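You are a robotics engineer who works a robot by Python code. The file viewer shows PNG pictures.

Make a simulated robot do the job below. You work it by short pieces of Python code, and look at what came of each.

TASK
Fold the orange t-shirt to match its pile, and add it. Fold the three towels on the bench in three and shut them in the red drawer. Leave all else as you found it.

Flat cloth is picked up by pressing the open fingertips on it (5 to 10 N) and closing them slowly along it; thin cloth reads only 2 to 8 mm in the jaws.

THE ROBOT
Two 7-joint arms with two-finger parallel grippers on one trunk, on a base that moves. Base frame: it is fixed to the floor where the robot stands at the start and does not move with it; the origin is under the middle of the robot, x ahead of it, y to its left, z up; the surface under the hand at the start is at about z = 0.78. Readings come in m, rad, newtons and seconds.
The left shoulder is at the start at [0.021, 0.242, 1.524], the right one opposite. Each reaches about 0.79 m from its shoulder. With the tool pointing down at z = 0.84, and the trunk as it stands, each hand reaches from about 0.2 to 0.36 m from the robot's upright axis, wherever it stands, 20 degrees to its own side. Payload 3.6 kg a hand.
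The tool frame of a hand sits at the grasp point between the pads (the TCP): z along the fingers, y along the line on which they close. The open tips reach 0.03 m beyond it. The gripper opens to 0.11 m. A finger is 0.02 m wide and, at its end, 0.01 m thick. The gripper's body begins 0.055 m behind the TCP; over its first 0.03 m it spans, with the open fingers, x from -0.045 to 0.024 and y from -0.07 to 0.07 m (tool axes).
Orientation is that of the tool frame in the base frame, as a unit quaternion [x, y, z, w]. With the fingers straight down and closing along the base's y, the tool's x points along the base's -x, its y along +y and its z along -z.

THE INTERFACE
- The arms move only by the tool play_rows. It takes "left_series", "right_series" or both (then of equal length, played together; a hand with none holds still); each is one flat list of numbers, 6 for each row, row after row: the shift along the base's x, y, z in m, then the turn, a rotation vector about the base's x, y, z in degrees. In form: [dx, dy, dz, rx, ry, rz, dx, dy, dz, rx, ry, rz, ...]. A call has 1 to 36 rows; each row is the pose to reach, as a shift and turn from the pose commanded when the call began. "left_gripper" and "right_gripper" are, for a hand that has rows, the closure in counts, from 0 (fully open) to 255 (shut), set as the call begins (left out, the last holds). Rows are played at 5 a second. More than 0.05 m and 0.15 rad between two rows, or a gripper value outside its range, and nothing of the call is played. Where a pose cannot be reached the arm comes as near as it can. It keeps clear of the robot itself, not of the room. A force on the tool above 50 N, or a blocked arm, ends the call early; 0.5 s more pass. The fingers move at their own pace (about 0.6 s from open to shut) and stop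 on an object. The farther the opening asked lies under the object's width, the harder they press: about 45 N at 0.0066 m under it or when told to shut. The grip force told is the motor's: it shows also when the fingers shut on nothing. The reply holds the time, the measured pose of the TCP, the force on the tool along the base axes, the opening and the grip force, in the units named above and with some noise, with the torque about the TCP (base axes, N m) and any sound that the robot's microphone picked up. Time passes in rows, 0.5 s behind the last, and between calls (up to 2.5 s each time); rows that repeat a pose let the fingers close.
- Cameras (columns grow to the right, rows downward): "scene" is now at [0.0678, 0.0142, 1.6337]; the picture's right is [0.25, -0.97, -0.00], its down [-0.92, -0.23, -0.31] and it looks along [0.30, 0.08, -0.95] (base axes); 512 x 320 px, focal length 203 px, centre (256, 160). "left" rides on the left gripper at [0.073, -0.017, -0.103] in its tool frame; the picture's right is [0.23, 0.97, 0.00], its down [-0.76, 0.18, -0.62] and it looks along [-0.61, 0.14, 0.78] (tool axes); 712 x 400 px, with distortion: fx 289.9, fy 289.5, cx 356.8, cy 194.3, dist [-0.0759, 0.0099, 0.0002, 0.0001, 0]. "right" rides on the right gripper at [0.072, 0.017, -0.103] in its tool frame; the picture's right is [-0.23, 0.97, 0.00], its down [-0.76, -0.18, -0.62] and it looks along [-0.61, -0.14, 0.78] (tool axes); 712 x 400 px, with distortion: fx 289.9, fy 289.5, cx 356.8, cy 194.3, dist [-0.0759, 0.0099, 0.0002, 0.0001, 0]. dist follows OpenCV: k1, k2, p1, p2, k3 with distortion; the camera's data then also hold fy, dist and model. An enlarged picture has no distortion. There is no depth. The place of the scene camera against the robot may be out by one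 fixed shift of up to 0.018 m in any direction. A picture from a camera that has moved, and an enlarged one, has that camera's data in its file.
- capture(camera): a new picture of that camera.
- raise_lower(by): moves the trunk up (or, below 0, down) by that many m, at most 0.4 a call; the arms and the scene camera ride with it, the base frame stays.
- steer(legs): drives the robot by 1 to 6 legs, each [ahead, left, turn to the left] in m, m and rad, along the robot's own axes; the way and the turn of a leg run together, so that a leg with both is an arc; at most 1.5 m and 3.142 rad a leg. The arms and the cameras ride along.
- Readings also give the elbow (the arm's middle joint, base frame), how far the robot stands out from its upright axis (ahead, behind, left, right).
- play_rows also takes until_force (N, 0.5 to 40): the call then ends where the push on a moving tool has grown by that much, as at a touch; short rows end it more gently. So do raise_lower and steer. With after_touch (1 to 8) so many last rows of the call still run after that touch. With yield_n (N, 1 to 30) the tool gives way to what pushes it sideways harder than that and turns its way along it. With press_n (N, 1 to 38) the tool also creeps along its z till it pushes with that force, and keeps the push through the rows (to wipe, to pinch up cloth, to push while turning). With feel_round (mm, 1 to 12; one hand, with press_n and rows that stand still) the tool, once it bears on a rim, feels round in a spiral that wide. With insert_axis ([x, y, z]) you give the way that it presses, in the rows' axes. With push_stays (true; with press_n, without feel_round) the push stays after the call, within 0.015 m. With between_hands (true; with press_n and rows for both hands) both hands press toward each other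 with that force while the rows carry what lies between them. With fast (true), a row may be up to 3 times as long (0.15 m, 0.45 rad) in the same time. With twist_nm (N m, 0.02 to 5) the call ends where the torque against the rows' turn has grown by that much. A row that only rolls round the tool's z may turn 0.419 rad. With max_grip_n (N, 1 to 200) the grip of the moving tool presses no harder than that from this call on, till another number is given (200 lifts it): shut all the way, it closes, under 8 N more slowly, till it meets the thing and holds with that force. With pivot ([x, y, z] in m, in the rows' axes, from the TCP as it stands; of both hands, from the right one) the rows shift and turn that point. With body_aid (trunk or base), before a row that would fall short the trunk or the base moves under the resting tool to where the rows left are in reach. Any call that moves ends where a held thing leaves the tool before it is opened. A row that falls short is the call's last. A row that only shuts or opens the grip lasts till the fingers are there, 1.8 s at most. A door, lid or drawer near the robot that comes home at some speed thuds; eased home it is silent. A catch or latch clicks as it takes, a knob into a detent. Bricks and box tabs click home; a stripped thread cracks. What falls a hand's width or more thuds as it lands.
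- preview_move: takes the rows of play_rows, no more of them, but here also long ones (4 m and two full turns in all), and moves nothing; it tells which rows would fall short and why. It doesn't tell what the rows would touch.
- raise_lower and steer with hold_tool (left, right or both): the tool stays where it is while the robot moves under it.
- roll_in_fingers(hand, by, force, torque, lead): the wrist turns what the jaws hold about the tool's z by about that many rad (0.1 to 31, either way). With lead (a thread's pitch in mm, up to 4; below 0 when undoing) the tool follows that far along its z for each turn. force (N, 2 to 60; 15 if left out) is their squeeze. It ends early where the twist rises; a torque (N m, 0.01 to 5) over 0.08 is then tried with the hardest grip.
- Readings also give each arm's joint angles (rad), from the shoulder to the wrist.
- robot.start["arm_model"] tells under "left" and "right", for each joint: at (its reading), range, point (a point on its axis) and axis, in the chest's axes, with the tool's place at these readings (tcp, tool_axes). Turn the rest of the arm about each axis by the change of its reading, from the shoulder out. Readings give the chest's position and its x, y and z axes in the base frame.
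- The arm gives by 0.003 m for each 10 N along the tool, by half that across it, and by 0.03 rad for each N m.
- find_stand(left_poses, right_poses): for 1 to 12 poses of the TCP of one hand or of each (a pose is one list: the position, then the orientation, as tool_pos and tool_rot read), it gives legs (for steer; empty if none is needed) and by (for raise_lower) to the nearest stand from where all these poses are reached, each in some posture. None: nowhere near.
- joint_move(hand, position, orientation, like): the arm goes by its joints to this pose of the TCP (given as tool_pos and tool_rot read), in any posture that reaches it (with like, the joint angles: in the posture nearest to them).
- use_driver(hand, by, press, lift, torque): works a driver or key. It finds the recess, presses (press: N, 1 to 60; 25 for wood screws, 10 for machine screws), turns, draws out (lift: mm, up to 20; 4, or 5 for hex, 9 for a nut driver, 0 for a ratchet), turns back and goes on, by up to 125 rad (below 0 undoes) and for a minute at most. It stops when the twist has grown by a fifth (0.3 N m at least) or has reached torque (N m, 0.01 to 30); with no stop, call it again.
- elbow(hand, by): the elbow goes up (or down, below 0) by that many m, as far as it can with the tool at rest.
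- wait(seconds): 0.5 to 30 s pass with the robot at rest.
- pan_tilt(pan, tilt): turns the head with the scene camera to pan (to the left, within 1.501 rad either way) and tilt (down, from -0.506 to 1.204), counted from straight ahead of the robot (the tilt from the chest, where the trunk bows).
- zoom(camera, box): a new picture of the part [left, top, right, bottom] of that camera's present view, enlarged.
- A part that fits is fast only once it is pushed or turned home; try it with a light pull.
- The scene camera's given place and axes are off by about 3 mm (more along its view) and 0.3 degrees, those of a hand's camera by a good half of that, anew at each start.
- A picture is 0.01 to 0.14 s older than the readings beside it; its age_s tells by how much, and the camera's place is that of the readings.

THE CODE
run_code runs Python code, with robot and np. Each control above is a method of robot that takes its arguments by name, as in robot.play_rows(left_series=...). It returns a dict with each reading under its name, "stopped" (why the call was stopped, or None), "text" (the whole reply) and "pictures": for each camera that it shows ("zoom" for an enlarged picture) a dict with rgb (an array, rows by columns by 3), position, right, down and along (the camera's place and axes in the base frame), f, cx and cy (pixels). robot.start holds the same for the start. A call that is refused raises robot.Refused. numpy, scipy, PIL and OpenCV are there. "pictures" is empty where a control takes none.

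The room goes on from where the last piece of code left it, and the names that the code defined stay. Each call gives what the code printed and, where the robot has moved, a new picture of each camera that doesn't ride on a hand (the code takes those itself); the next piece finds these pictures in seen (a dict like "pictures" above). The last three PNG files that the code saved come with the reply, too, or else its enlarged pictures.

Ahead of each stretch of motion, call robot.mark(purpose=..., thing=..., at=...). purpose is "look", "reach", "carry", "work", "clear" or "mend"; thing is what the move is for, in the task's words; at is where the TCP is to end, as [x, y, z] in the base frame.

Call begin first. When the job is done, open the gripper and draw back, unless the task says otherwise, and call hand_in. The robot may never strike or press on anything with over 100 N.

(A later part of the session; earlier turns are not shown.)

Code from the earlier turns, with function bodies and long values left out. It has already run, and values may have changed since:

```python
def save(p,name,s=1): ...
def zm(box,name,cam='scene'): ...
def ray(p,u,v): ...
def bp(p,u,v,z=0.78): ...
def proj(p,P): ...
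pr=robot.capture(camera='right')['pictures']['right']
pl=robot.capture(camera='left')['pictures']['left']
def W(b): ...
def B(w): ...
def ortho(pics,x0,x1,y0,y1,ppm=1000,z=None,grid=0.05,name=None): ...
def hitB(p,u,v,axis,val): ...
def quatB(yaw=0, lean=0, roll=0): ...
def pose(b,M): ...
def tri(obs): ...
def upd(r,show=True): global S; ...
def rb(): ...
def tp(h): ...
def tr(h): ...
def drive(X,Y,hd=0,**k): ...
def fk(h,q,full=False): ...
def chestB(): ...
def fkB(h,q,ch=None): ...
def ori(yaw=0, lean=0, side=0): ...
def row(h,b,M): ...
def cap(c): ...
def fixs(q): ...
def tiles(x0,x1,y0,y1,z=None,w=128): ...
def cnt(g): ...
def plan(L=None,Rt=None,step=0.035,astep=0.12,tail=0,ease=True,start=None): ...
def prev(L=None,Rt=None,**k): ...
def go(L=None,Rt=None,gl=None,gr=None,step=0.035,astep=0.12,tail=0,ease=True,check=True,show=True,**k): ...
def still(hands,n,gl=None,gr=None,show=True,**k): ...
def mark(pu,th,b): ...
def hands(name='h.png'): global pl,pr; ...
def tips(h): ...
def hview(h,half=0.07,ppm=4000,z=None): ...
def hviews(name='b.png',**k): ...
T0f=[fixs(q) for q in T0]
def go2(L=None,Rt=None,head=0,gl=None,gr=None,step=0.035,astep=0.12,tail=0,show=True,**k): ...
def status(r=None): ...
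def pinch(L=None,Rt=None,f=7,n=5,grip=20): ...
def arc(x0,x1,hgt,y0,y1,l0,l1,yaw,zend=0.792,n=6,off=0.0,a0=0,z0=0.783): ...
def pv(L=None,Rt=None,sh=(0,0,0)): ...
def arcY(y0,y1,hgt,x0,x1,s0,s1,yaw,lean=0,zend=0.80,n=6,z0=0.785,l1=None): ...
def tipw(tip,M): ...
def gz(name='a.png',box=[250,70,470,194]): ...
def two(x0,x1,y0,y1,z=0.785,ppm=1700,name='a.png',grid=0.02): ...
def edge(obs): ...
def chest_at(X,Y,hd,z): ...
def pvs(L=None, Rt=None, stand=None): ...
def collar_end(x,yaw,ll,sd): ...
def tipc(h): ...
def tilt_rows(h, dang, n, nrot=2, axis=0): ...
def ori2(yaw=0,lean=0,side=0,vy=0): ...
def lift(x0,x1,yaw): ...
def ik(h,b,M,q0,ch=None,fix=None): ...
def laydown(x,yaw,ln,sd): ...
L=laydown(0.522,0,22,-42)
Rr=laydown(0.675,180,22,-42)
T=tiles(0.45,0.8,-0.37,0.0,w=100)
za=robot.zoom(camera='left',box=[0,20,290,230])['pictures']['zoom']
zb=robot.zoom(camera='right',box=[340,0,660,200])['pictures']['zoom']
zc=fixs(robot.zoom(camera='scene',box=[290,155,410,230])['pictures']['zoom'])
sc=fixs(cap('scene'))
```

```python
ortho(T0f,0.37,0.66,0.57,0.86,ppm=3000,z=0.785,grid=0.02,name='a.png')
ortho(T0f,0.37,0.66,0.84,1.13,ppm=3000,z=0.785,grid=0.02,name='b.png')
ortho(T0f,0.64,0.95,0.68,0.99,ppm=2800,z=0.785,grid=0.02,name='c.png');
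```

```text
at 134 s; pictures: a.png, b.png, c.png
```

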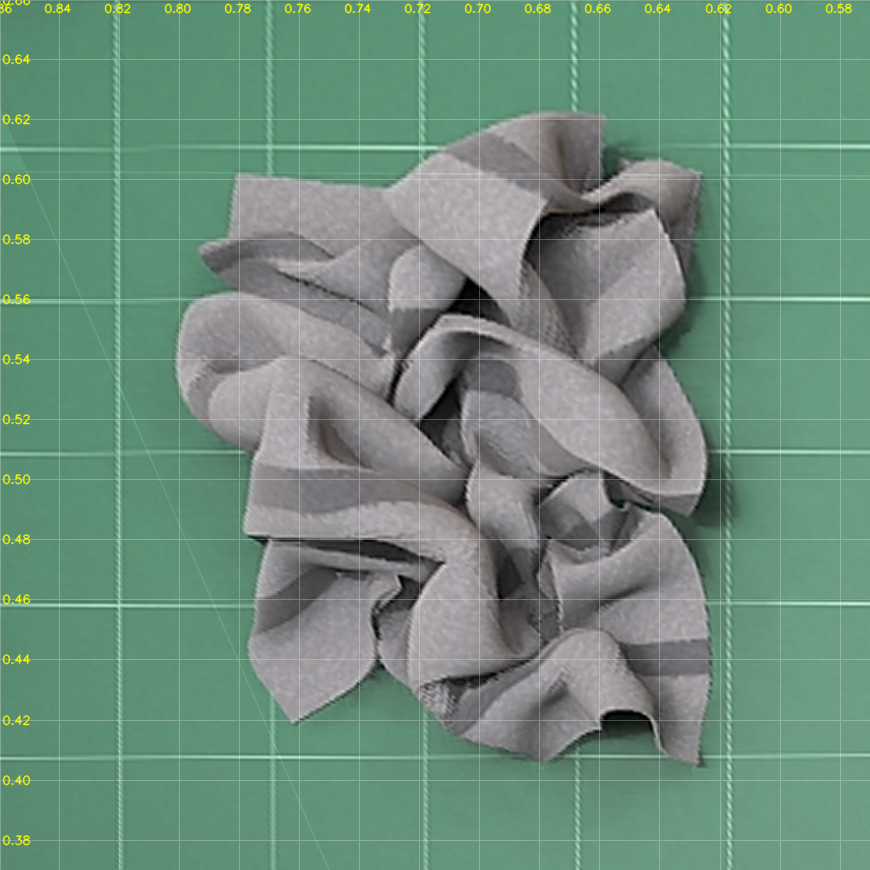

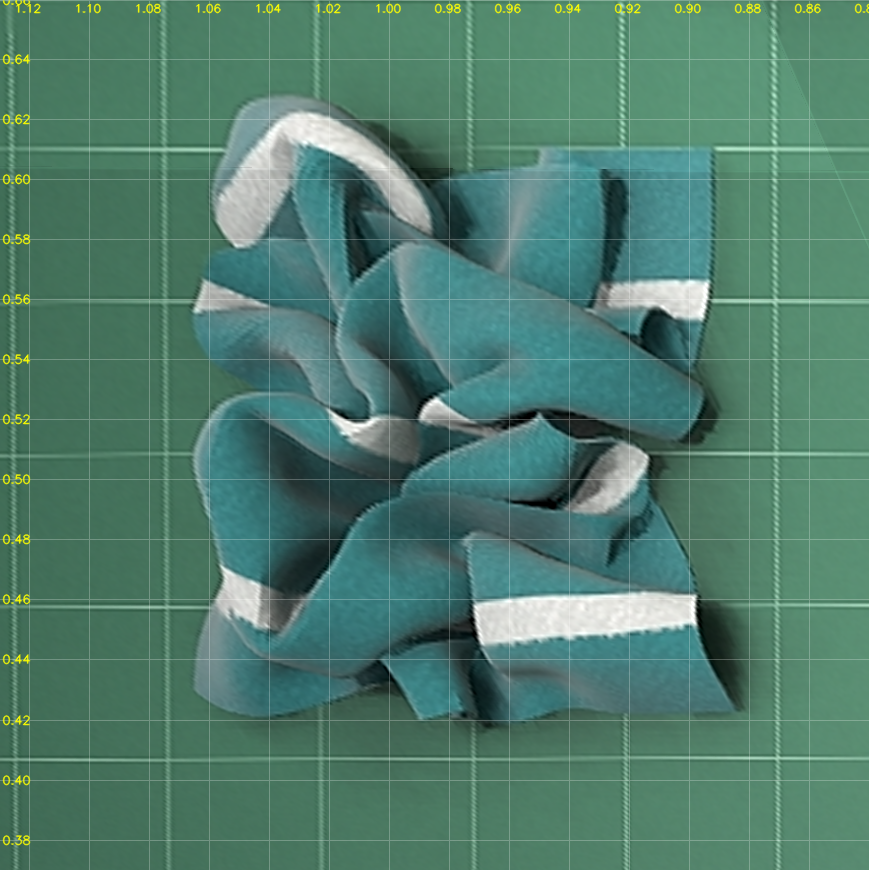

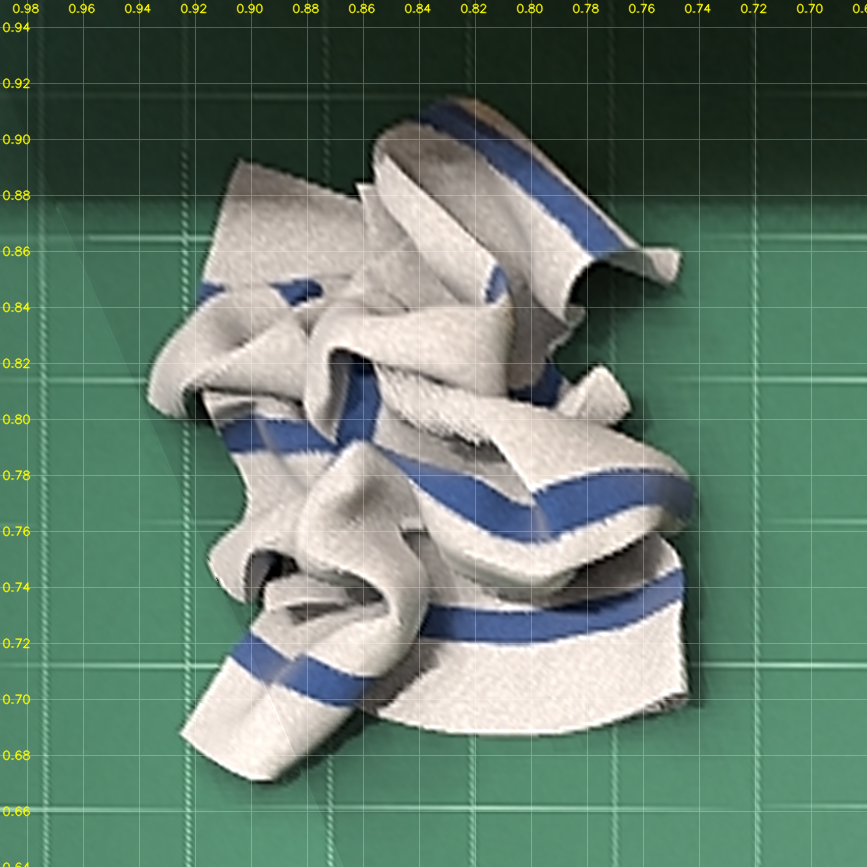

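```python
mark('reach','grey towel',[0.432,0.757,0.82])
drive(0.078,0.695,0)
for sd in (0,4,8,12):
    L=[tipw([0.432,0.757,0.86],ori(-90,0,-sd)),tipw([0.432,0.757,0.785],ori(-90,0,-sd))]
    Rr=[tipw([0.418,0.633,0.86],ori(90,0,sd)),tipw([0.418,0.633,0.785],ori(90,0,sd))]
    print(sd);prev(L,Rr)
```

```text
t=138.2 robot [0.081 0.704 0.003] chest [0.124 0.704 1.207] bow 7.5 out [0.6, 0.32, 0.41, 0.32]
  L [0.4815 0.7258 0.9268] z [ 0.26 -0.25 -0.93] y [ 0.06  0.97 -0.24] F [ 0.6  0.2 -0.3] gap 0.0239 g 0.0 elb [0.39 1.05 1.05] q [ 1.13  0.44 -1.32  2.09  1.45 -1.85  2.06]
  R [0.6287 0.6314 0.9441] z [ 0.31 -0.41 -0.86] y [-0.29 -0.9   0.33] F [ 0.7 -1.  -0.2] gap 0.0245 g 0.1 elb [0.46 0.46 1.2 ] q [ 1.71  0.1  -1.91  1.38  1.83 -1.92 -0.95]
0
preview 17 rows: every row is in reach
4
preview 17 rows: every row is in reach
8
preview 17 rows: every row is in reach
12
preview 17 rows: every row is in reach
at 138 s; pictures: scene
```

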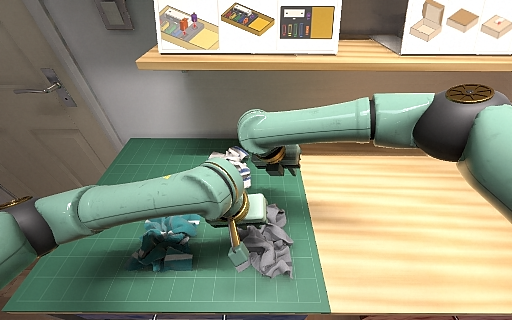

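```python
go([tipw([0.436,0.757,0.868],ori(-75,3,-6)),tipw([0.431,0.757,0.83],ori(-90,0,-3))],[tipw([0.44,0.628,0.872],ori(100,4,0)),tipw([0.417,0.633,0.83],ori(90,0,3))],gl=0.032,gr=0.032)
hviews(z=0.784);hands()
```

```text
t=142.3 robot [0.08  0.703 0.003] chest [0.124 0.704 1.208] bow 7.5 out [0.42, 0.32, 0.41, 0.42]
  L [0.4311 0.758  0.8603] z [-0.   -0.05 -1.  ] y [ 1. -0. -0.] F [ 0.4  0.3 -0.5] gap 0.0319 g 0.0 elb [0.39 1.05 1.04] q [ 1.1   0.44 -1.46  2.    1.66 -1.95  0.57]
  R [0.4173 0.631  0.8604] z [ 0.    0.05 -1.  ] y [-1. -0. -0.] F [ 0.5 -0.3  0.7] gap 0.0316 g 0.0 elb [0.43 0.35 1.16] q [ 1.57  0.45 -1.99  2.09  1.6  -1.39  0.56]
at 142 s; pictures: scene, b.png, h.png
```

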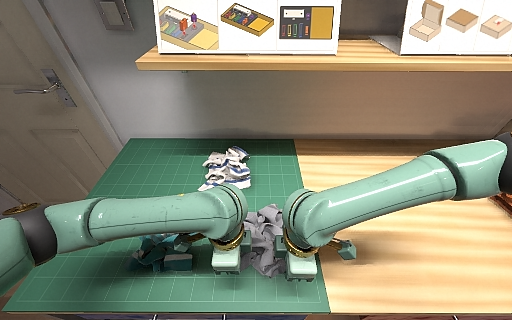

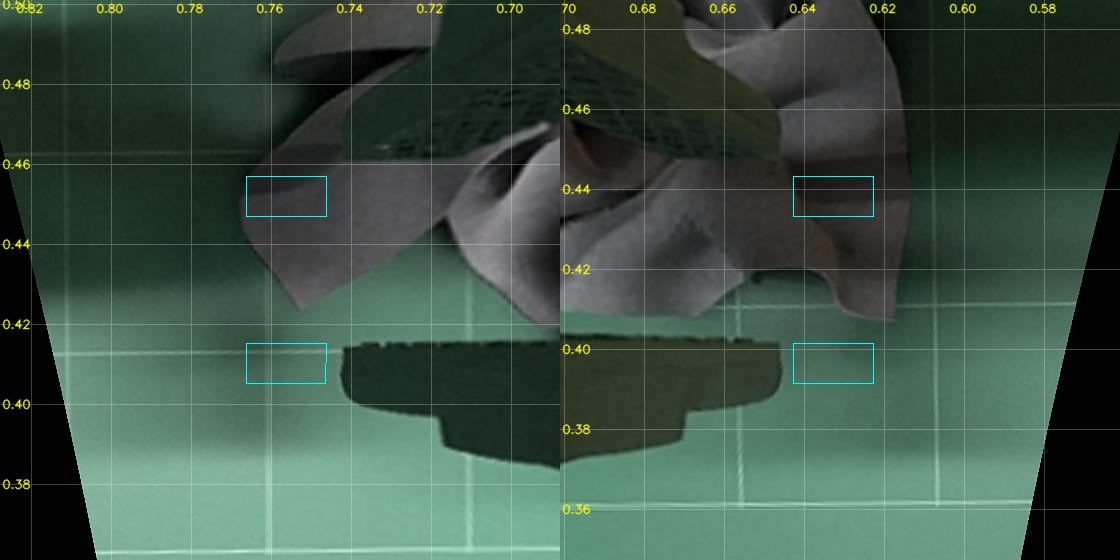

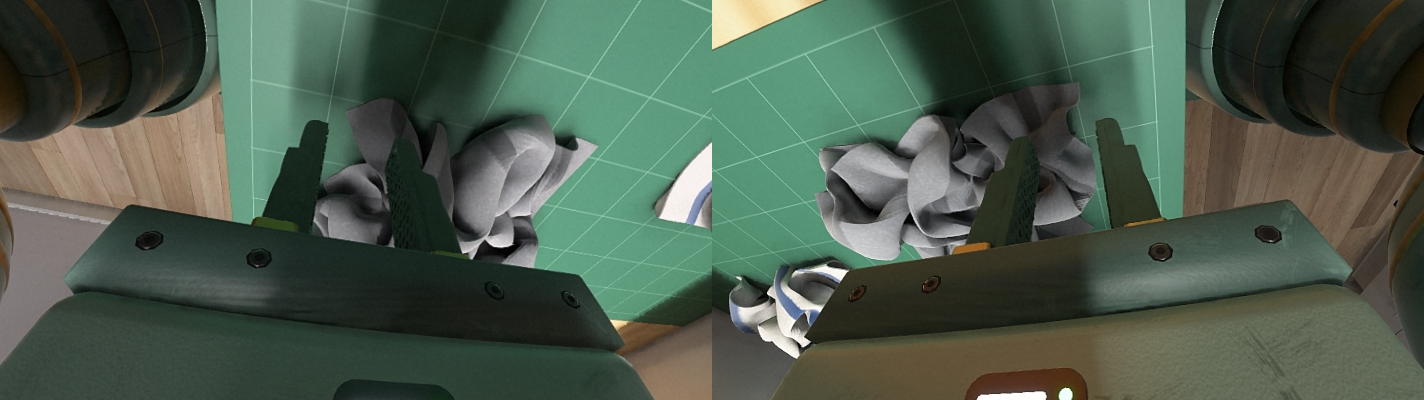

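```python
pinch([tipw([0.438,0.752,0.790],ori(-90,0,-2))],[tipw([0.421,0.627,0.790],ori(90,0,2))],n=6,grip=25)
gz()
```

```text
pressed [(array([0.4382, 0.7534, 0.8133]), [-0.3, 1.7, 7.5]), (array([0.4209, 0.6265, 0.8119]), [0.7, -1.7, 7.1])]
t=147.5 robot [0.08  0.703 0.003] chest [0.124 0.703 1.207] bow 7.4 out [0.42, 0.32, 0.4, 0.42]
  L [0.4392 0.7528 0.8127] z [ 0.01 -0.04 -1.  ] y [1.   0.   0.01] F [ 0.3 -0.7  8.7] gap 0.0019 g 27.7 elb [0.37 1.04 1.01] q [ 1.    0.4  -1.45  1.87  1.51 -1.89  0.45]
  R [0.4226 0.6268 0.8117] z [ 0.    0.03 -1.  ] y [-1.  0. -0.] F [ 3.3 -0.7  6.1] gap 0.0025 g 27.4 elb [0.43 0.36 1.12] q [ 1.47  0.42 -2.02  1.98  1.5  -1.35  0.52]
at 148 s; pictures: scene, a.png
```

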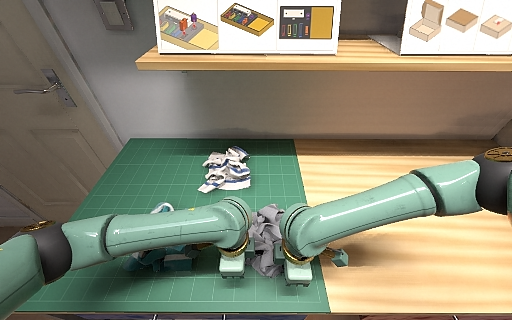

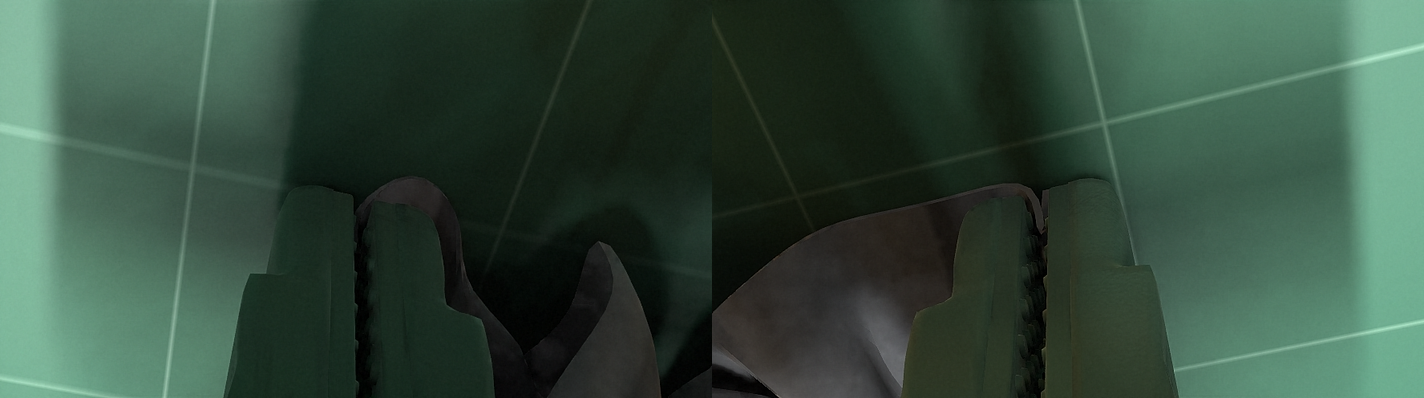

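```python
mark('carry','grey towel',[0.55,0.80,1.2])
L=[tipw([0.445,0.757,0.82],ori(-90,0,-2)),tipw([0.49,0.785,0.98],ori(-90,25,-5)),tipw([0.55,0.80,1.17],ori(-90,55,-10))]
Rr=[tipw([0.43,0.622,0.82],ori(90,0,2)),tipw([0.49,0.595,0.98],ori(90,25,5)),tipw([0.55,0.58,1.17],ori(90,55,10))]
if prev(L,Rr,step=0.032):
    go(L,Rr,step=0.032,tail=2)
    hands()
    z=robot.zoom(camera='scene',box=[130,60,390,260])['pictures']['zoom'];save(z,'a.png',2)
```

```text
preview 14 rows: every row is in reach
t=150.9 robot [0.08  0.703 0.003] chest [0.124 0.703 1.208] bow 7.5 out [0.48, 0.32, 0.48, 0.52]
  L [0.5251 0.8056 1.1836] z [ 0.81 -0.17 -0.57] y [0.58 0.   0.82] F [ 0.1  0.  -0.7] gap 0.0019 g 27.2 elb [0.41 1.11 1.2 ] q [ 1.63  0.63 -1.13  2.42  1.62 -2.21  0.67]
  R [0.5244 0.5738 1.1844] z [ 0.8   0.18 -0.57] y [-0.58  0.   -0.82] F [ 0.4 -4.2  0.6] gap 0.0025 g 27.3 elb [0.35 0.25 1.31] q [ 2.19  0.83 -1.7   2.46  1.47 -1.61  0.58]
at 151 s; pictures: scene, h.png, a.png
```

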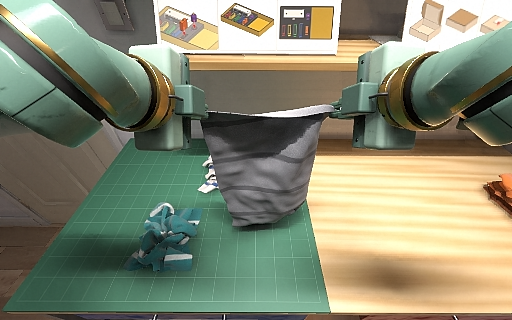

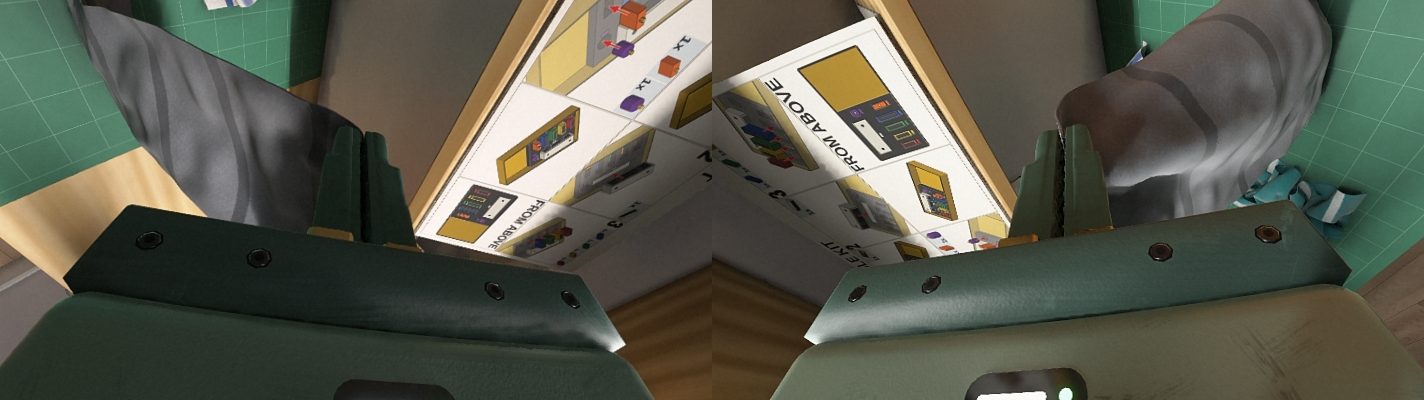

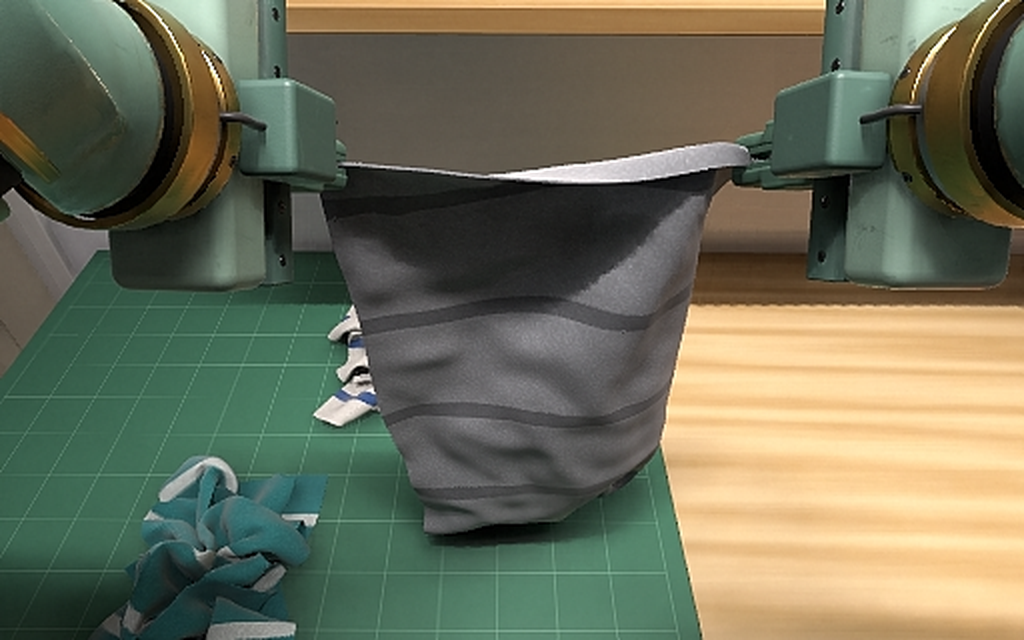

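```python
zf=fixs(z)
for X in (0.54,0.56,0.58):
    print(X,[np.round(hitB(zf,u/2,v/2,0,X),3)[1:] for u,v in((340,163),(750,152),(328,212),(359,328),(690,295),(386,420),(669,408),(412,495),(425,533),(660,450),(555,522))])
print(tri([(zf,(359/2,328/2)),(pr,(540,228))]))
print(tri([(zf,(690/2,295/2)),(pr,(425,62))]),tri([(zf,(669/2,408/2)),(pr,(505,14))]))
print(tri([(zf,(359/2,328/2)),(pl,(200,55))]),tri([(zf,(386/2,420/2)),(pl,(133,20))]))
```

```text
0.54 [array([0.795, 1.181]), array([0.581, 1.189]), array([0.807, 1.151]), array([0.803, 1.061]), array([0.592, 1.09 ]), array([0.797, 0.965]), array([0.586, 0.98 ]), array([0.786, 0.861]), array([0.78 , 0.797]), array([0.584, 0.928]), array([0.66 , 0.818])]
0.56 [array([0.801, 1.17 ]), array([0.572, 1.178]), array([0.814, 1.137]), array([0.809, 1.042]), array([0.585, 1.073]), array([0.802, 0.939]), array([0.578, 0.956]), array([0.792, 0.829]), array([0.785, 0.761]), array([0.576, 0.901]), array([0.657, 0.783])]
0.58 [array([0.806, 1.159]), array([0.564, 1.167]), array([0.82 , 1.124]), array([0.815, 1.022]), array([0.577, 1.056]), array([0.808, 0.914]), array([0.57 , 0.932]), array([0.797, 0.797]), array([0.79 , 0.724]), array([0.567, 0.873]), array([0.654, 0.748])]
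(array([0.51356838, 0.78567345, 1.04032787]), [array([12.3, 25.6]), array([-34.3,  11.7])])
(array([0.57803726, 0.58155744, 1.07100072]), [array([-0.7, -7.4]), array([14.6, -3.8])]) (array([0.57486588, 0.58199309, 0.96582966]), [array([ -3.2, -11.3]), array([23.7, -7.5])])
(array([0.53573533, 0.80450529, 1.05903838]), [array([-1.5,  3.2]), array([7.9, 3.6])]) (array([0.53359139, 0.79623806, 0.97017512]), [array([-0.7,  1.1]), array([2.9, 1.5])])
at 151 s; pictures: none, as the robot has not moved
```

```python
mark('carry','grey towel',[0.30,0.36,0.85])
drive(0.045,0.25,0)
def pair(X,z,yc,w,lean,sd=8,dX=0):
    return tipw([X+dX/2,yc+w/2,z],ori(-90,lean,-sd)),tipw([X-dX/2,yc-w/2,z],ori(90,lean,sd))
def pairs(lst): 
    a=[pair(*e) for e in lst];return [x[0] for x in a],[x[1] for x in a]
yc=0.245
L,Rr=pairs([(0.62,1.165,yc,0.224,55,10),(0.675,1.15,yc,0.226,55,10),(0.655,1.11,yc,0.226,52,10),(0.56,1.01,yc,0.226,42,10),(0.43,0.895,yc,0.226,22,12),(0.315,0.825,yc,0.226,0,15)])
if prev(L,Rr,step=0.028):
    go(L,Rr,step=0.028)
    hands()
    T=tiles(0.3,0.75,0.05,0.45,w=110)
    ortho(T,0.28,0.75,0.0,0.5,ppm=1800,z=0.783,name='a.png')
```

```text
t=154.8 robot [ 0.041  0.243 -0.001] chest [0.089 0.242 1.208] bow 7.4 out [0.48, 0.32, 0.48, 0.52]
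  L [0.4905 0.3424 1.1835] z [ 0.8  -0.17 -0.57] y [ 0.58 -0.    0.82] F [ 0.1  0.2 -0.7] gap 0.0019 g 27.2 elb [0.38 0.65 1.2 ] q [ 1.63  0.63 -1.13  2.42  1.62 -2.21  0.67]
  R [0.4887 0.1117 1.1849] z [ 0.8   0.18 -0.57] y [-0.58  0.   -0.82] F [-0.4 -3.6  0.6] gap 0.0025 g 27.4 elb [ 0.32 -0.21  1.31] q [ 2.19  0.83 -1.7   2.46  1.47 -1.61  0.58]
preview 24 rows: every row is in reach
t=160.2 robot [ 0.041  0.243 -0.001] chest [0.089 0.243 1.207] bow 7.5 out [0.37, 0.32, 0.52, 0.51]
  L [0.3139 0.3669 0.8538] z [-0.   -0.26 -0.97] y [ 1.  0. -0.] F [-0.2 -0.5  0. ] gap 0.0019 g 27.9 elb [0.25 0.7  1.03] q [ 0.78  0.84 -1.32  2.4   1.39 -1.7   0.38]
  R [0.3144 0.1251 0.8539] z [ 0.    0.26 -0.97] y [-1. -0. -0.] F [ 0.3 -0.1  0.4] gap 0.0025 g 27.0 elb [ 0.34 -0.2   1.13] q [ 1.44  0.77 -2.03  2.39  1.24 -1.23  0.54]
at 160 s; pictures: scene, h.png, a.png
```

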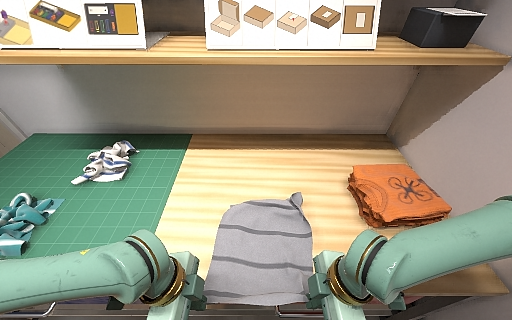

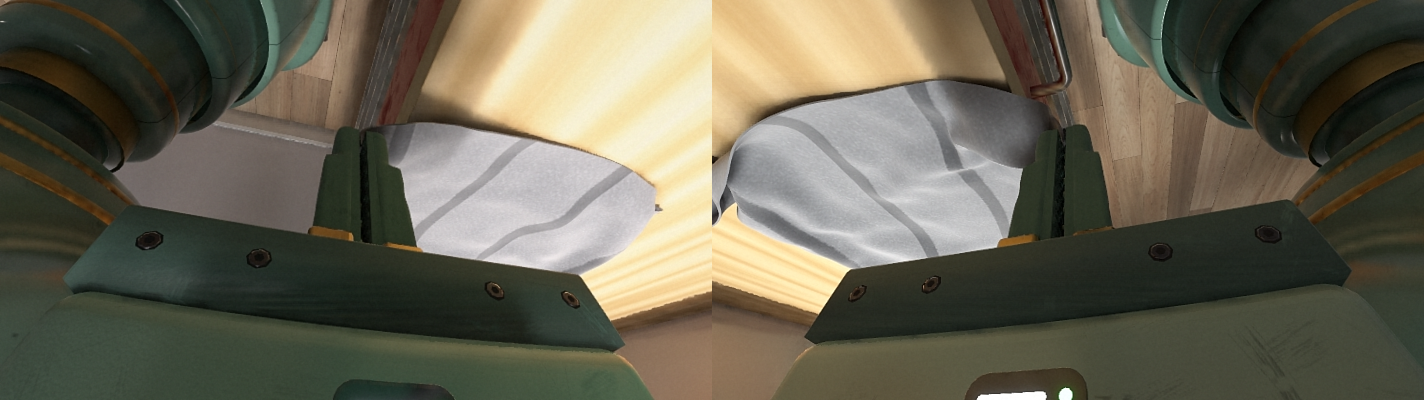

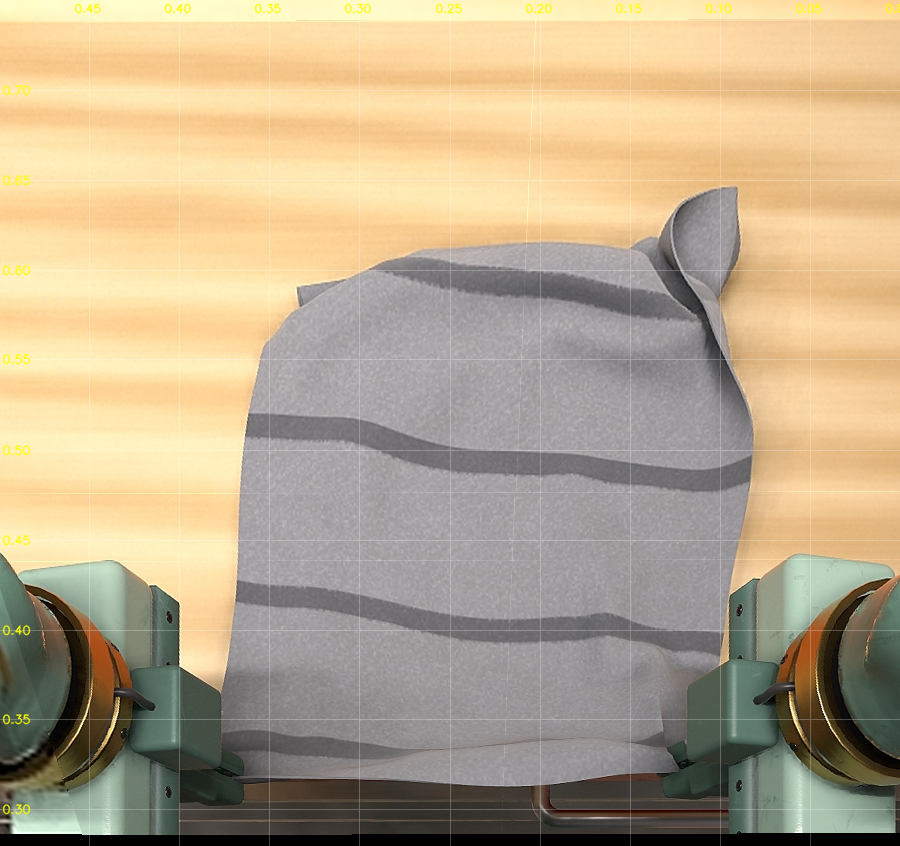

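```python
mark('mend','grey towel',[0.685,0.37,1.16])
L,Rr=pairs([(0.40,0.92,yc,0.24,18,12),(0.54,1.08,yc,0.25,42,10),(0.675,1.16,yc,0.252,55,10)])
go(L,Rr,step=0.035,tail=3)
hands()
z=robot.zoom(camera='scene',box=[150,60,370,240])['pictures']['zoom'];save(z,'a.png',2)
```

```text
t=164.0 robot [ 0.041  0.243 -0.001] chest [0.089 0.243 1.207] bow 7.5 out [0.64, 0.32, 0.46, 0.48]
  L [0.6519 0.3761 1.1771] z [ 0.81 -0.17 -0.57] y [ 0.57 -0.01  0.82] F [ 0.3 -0.  -0.7] gap 0.0019 g 27.6 elb [0.38 0.63 1.15] q [ 1.43  0.57 -0.96  1.86  1.24 -1.74 -0.1 ]
  R [0.6521 0.1139 1.1766] z [ 0.8   0.17 -0.57] y [-0.58  0.   -0.82] F [ 0.2 -4.1  0.4] gap 0.0025 g 26.9 elb [ 0.36 -0.17  1.27] q [ 1.96  0.68 -1.65  1.86  1.29 -1.29  0.08]
at 164 s; pictures: scene, h.png, a.png
```

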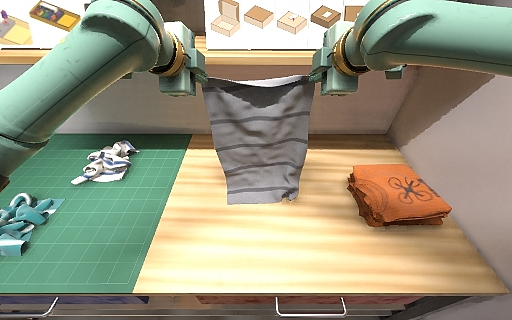

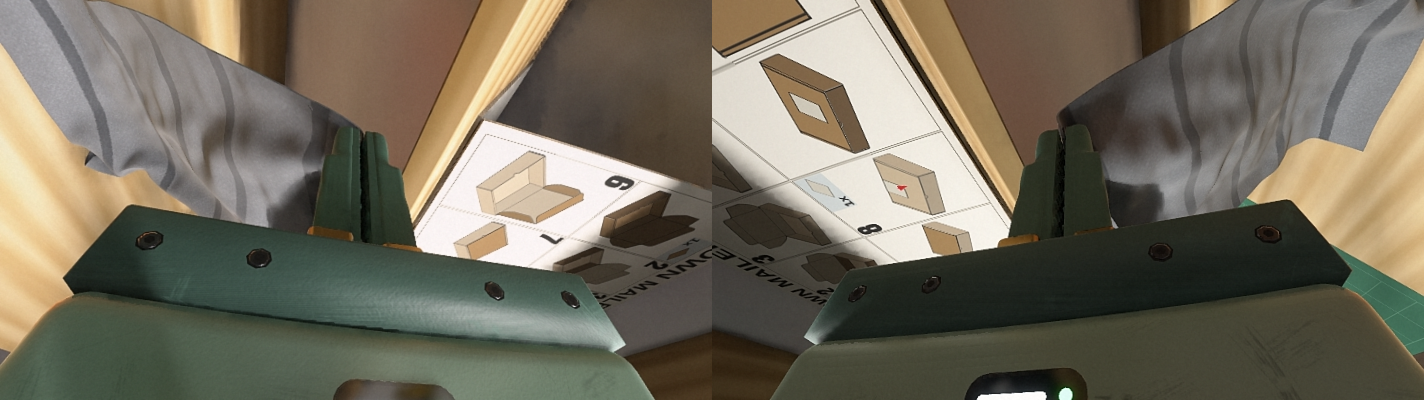

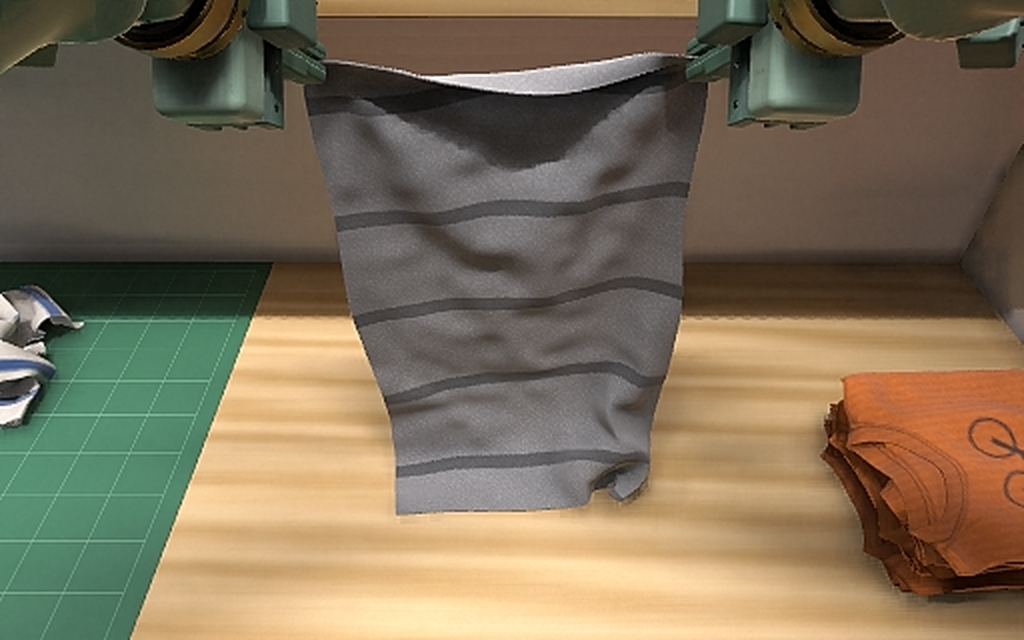

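```python
zf=fixs(z)
print([np.round(hitB(zf,u/2,v/2,2,0.783),3) for u,v in((398,514),(398,470),(590,505),(645,490))])
L,Rr=pairs([(0.62,1.23,yc,0.258,58,10),(0.565,1.265,yc,0.262,60,10)])
go(L,Rr,step=0.03,tail=5)
hands()
z=robot.zoom(camera='scene',box=[130,20,390,270])['pictures']['zoom'];save(z,'a.png',2.5)
```

```text
[array([0.593, 0.343, 0.783]), array([0.645, 0.348, 0.783]), array([0.603, 0.162, 0.783]), array([0.621, 0.107, 0.783])]
t=167.8 robot [ 0.041  0.243 -0.001] chest [0.089 0.243 1.208] bow 7.4 out [0.53, 0.32, 0.49, 0.51]
  L [0.5386 0.3801 1.2799] z [ 0.85 -0.18 -0.49] y [0.5  0.   0.87] F [ 0.2 -4.1 -0.7] gap 0.0019 g 27.6 elb [0.37 0.66 1.22] q [ 1.7   0.68 -0.93  2.2   1.66 -2.1   0.32]
  R [0.5382 0.1096 1.2803] z [ 0.85  0.18 -0.49] y [-0.5   0.   -0.86] F [ 0.4 -0.3  0.7] gap 0.0025 g 27.0 elb [ 0.31 -0.2   1.33] q [ 2.27  0.8  -1.58  2.2   1.58 -1.55  0.3 ]
at 168 s; pictures: scene, h.png, a.png
```

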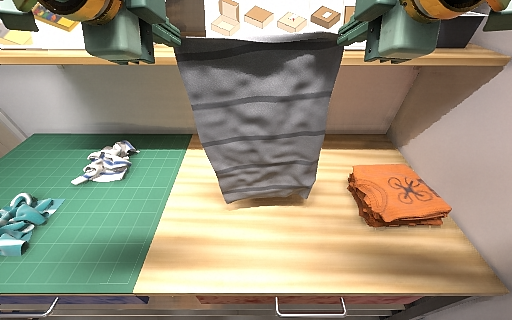

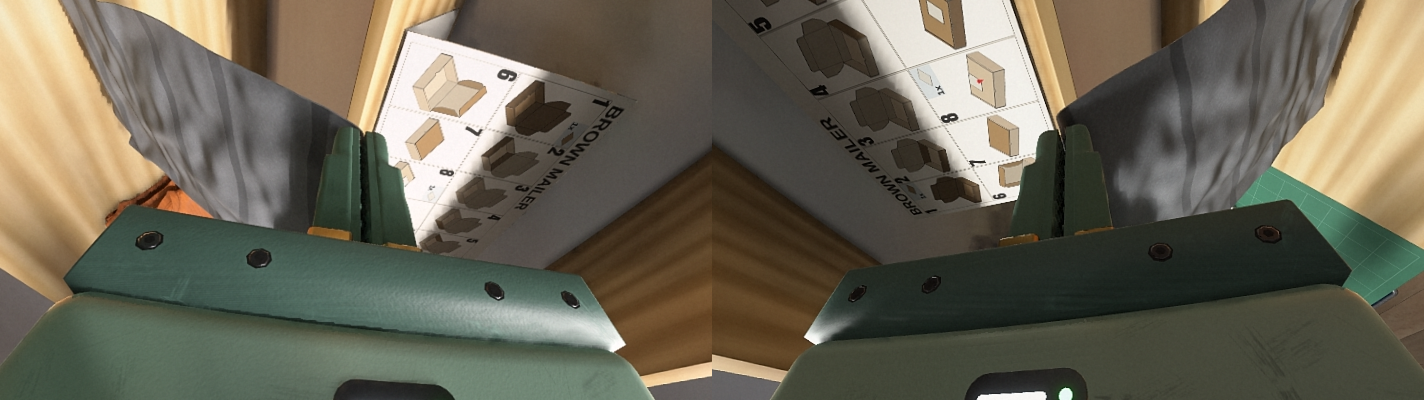

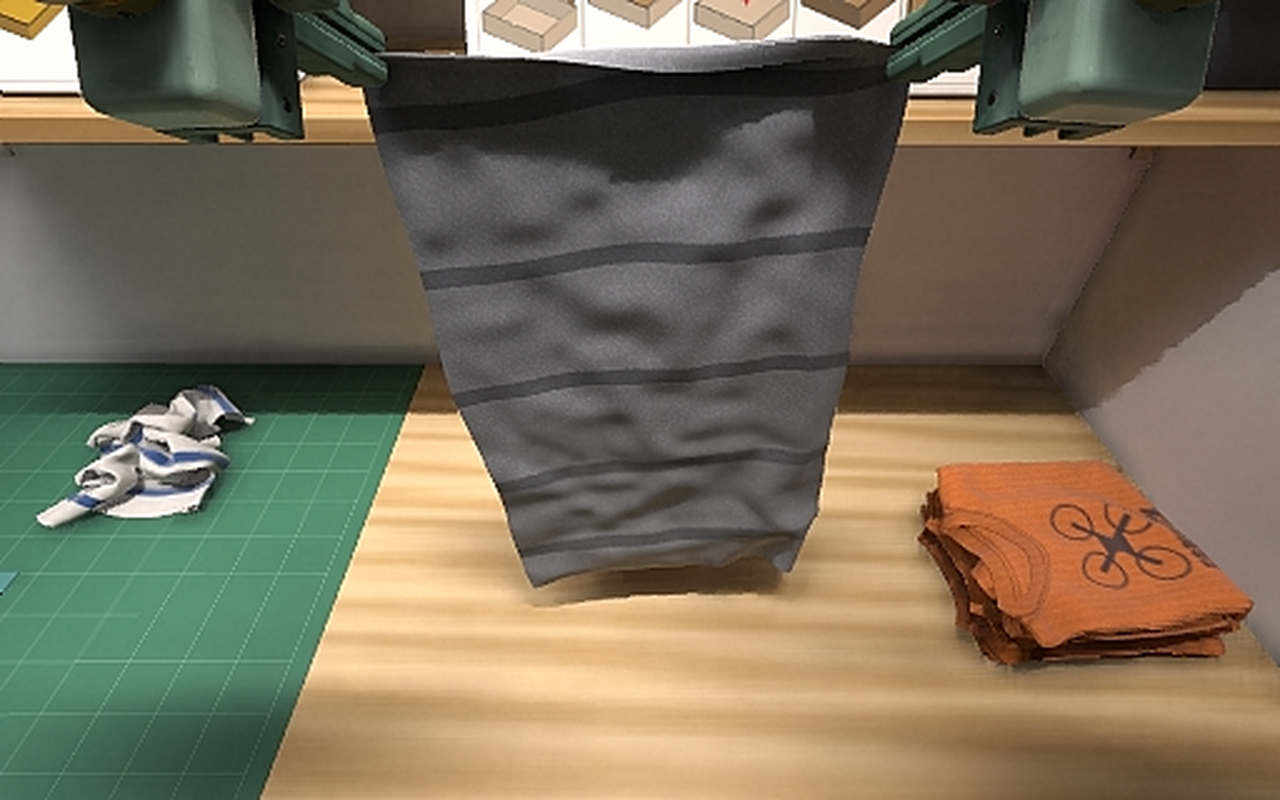

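```python
def rows_direct(L,Rt):
    return dict(left_series=[float(x) for b,M in L for x in row('left',b,M)],right_series=[float(x) for b,M in Rt for x in row('right',b,M)])
def lay_path(yc,w,zt,dx=0.0):
    # zt: height of the fingertips at which the lower edge just touches
    d=zt-1.22
    P=[(0.585,1.265,60),(0.625,1.26,60),(0.665,1.255,60),(0.688,1.25,60),(0.668,1.238,59),(0.628,1.212,57),(0.592,1.185,54),(0.557,1.157,50),(0.522,1.127,45),(0.488,1.096,39),(0.455,1.064,32),(0.424,1.031,25),(0.395,0.997,18),(0.368,0.962,11),(0.344,0.928,4),(0.324,0.897,-2),(0.312,0.875,-7),(0.308,0.868,-9)]
    out=[]
    for i,(X,z,ln) in enumerate(P):
        f=min(1,(z-0.868)/(1.212-0.868))
        out.append((X+dx*f,z+d*f,yc,w,ln,10+5*(1-f)))
    return pairs(out)
L,Rr=lay_path(yc,0.258,1.22)
o=rows_direct(L,Rr);t=robot.preview_move(**o)['text'];print(t)
if 'every row' in t:
    mark('carry','grey towel',L[-1][0])
    upd(robot.play_rows(**o))
    hands()
    T=tiles(0.3,0.8,0.05,0.45,w=110)
    ortho(T,0.28,0.8,0.0,0.5,ppm=1700,z=0.783,name='a.png')
```

```text
left hand would fall short: row 12, 13, 14, 15, 16 (row 12: joint 4 at its end (1 is at the shoulder); short by 0.03 m and 0.087 rad; another posture of the arm reaches the last pose; with body_aid the robot looks for a place from which the rows are in reach)
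right hand would fall short: row 12, 13, 14, 15, 16 (row 12: joint 4 at its end (1 is at the shoulder); short by 0.023 m and 0.052 rad; another posture of the arm reaches the last pose; with body_aid the robot looks for a place from which the rows are in reach)
at 171 s; pictures: scene
```

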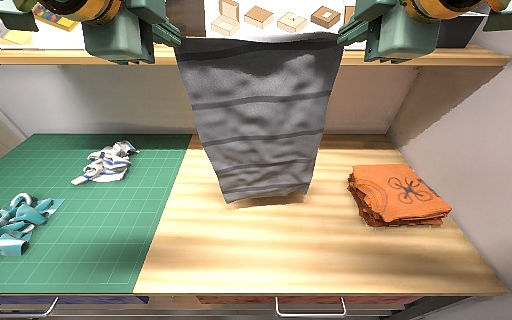

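```python
def lay_path(yc,w,zt,dx=0.0):
    d=zt-1.22
    P=[(0.585,1.265,60),(0.625,1.26,60),(0.665,1.255,60),(0.688,1.25,59),(0.668,1.238,54),(0.628,1.212,47),(0.592,1.185,40),(0.557,1.157,33),(0.522,1.127,26),(0.488,1.096,19),(0.455,1.064,12),(0.424,1.031,6),(0.395,0.997,1),(0.368,0.962,-4),(0.344,0.928,-8),(0.324,0.897,-11),(0.312,0.875,-13),(0.308,0.868,-14)]
    out=[]
    for i,(X,z,ln) in enumerate(P):
        f=min(1,(z-0.868)/(1.212-0.868))
        out.append((X+dx*f,z+d*f,yc,w,ln,10+2*(1-f)))
    return pairs(out)
L,Rr=lay_path(yc,0.258,1.22)
o=rows_direct(L,Rr);t=robot.preview_move(**o)['text'];print(t)
if 'every row' in t:
    mark('carry','grey towel',L[-1][0])
    upd(robot.play_rows(**o))
    hands()
    T=tiles(0.3,0.8,0.05,0.45,w=110)
    ortho(T,0.28,0.8,0.0,0.5,ppm=1700,z=0.783,name='a.png')
```

```text
every row is in reach
t=175.6 robot [ 0.041  0.243 -0.001] chest [0.089 0.243 1.207] bow 7.5 out [0.38, 0.32, 0.52, 0.52]
  L [0.3155 0.3812 0.8973] z [-0.23 -0.21 -0.95] y [ 0.97  0.   -0.24] F [-0.  -3.1  0.3] gap 0.0019 g 27.7 elb [0.29 0.7  1.06] q [ 1.    0.85 -1.31  2.34  1.88 -1.82  0.43]
  R [0.3153 0.1092 0.8974] z [-0.23  0.2  -0.95] y [-0.97  0.    0.24] F [0.5 3.  0.9] gap 0.0025 g 27.0 elb [ 0.34 -0.2   1.17] q [ 1.61  0.79 -1.99  2.34  1.79 -1.26  0.33]
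at 176 s; pictures: scene, h.png, a.png
```

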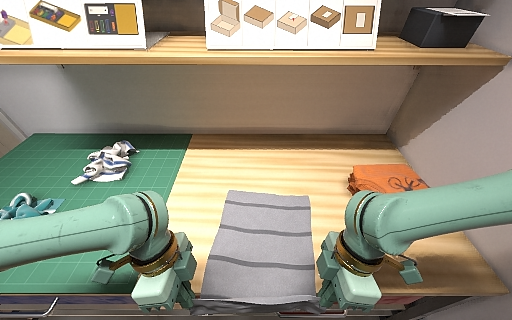

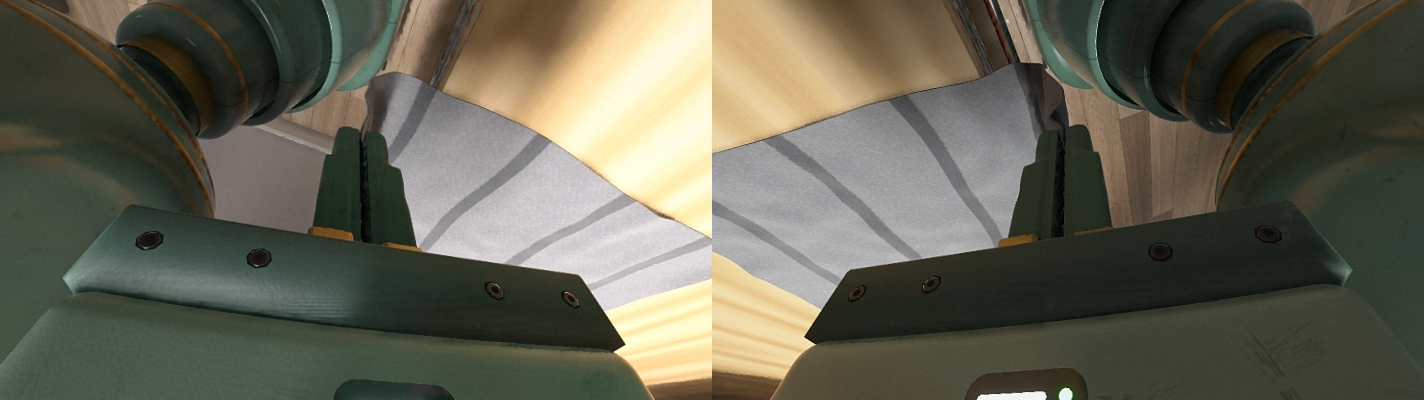

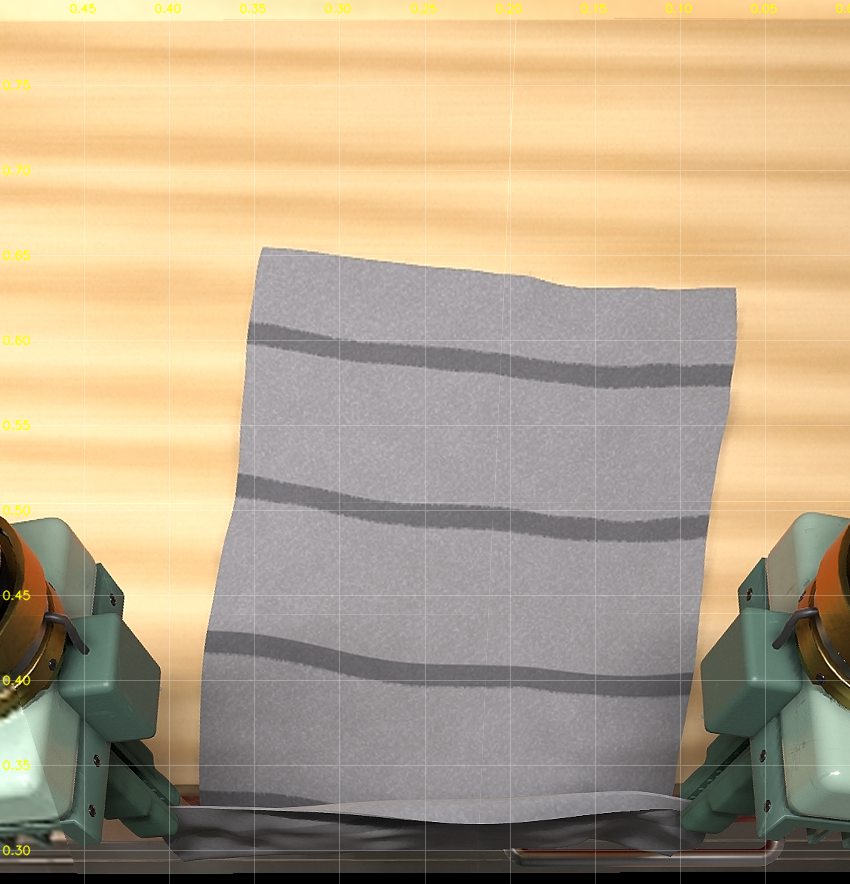

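```python
def afold(x_end,y0,y1,yaw,sgn,ln,x0=0.308):
    d=x_end-x0
    return [tipw([x0+0.3*d,y0+0.3*(y1-y0),0.872],ori(yaw,-14+(ln+14)*.25,sgn*10)),tipw([x0+0.65*d,y0+0.65*(y1-y0),0.852],ori(yaw,-14+(ln+14)*.55,sgn*6)),tipw([x0+0.9*d,y0+0.9*(y1-y0),0.82],ori(yaw,-14+(ln+14)*.85,sgn*2)),tipw([x_end,y1,0.798],ori(yaw,ln,0))]
for ln in(-48,-42,-36,-30):
    L=afold(0.453,0.374,0.355,-90,-1,ln);Rr=afold(0.408,0.116,0.105,90,1,ln)
    print(ln)
    if prev(L,Rr,step=0.022): break
mark('work','grey towel',L[-1][0])
go(L,Rr,step=0.022)
hands()
T=tiles(0.3,0.8,0.05,0.45,w=110)
ortho(T,0.28,0.8,0.0,0.5,ppm=1700,z=0.785,name='a.png');
```

```text
-48
preview 11 rows: every row is in reach
t=178.4 robot [ 0.041  0.243 -0.001] chest [0.089 0.243 1.208] bow 7.5 out [0.62, 0.32, 0.31, 0.39]
  L [0.4756 0.3554 0.8172] z [-0.74  0.   -0.67] y [ 0.67  0.   -0.74] F [-0.   0.1  0.3] gap 0.0019 g 27.5 elb [0.39 0.49 1.06] q [ 1.22  0.1  -1.54  0.67  2.67 -2.42 -0.04]
  R [0.4307 0.1049 0.817 ] z [-0.74  0.   -0.67] y [-0.67  0.    0.74] F [0.7 1.2 2. ] gap 0.0025 g 26.7 elb [ 0.4  -0.07  1.1 ] q [ 1.38  0.31 -1.94  1.11  2.74 -1.97 -0.2 ]
at 179 s; pictures: scene, h.png, a.png
```

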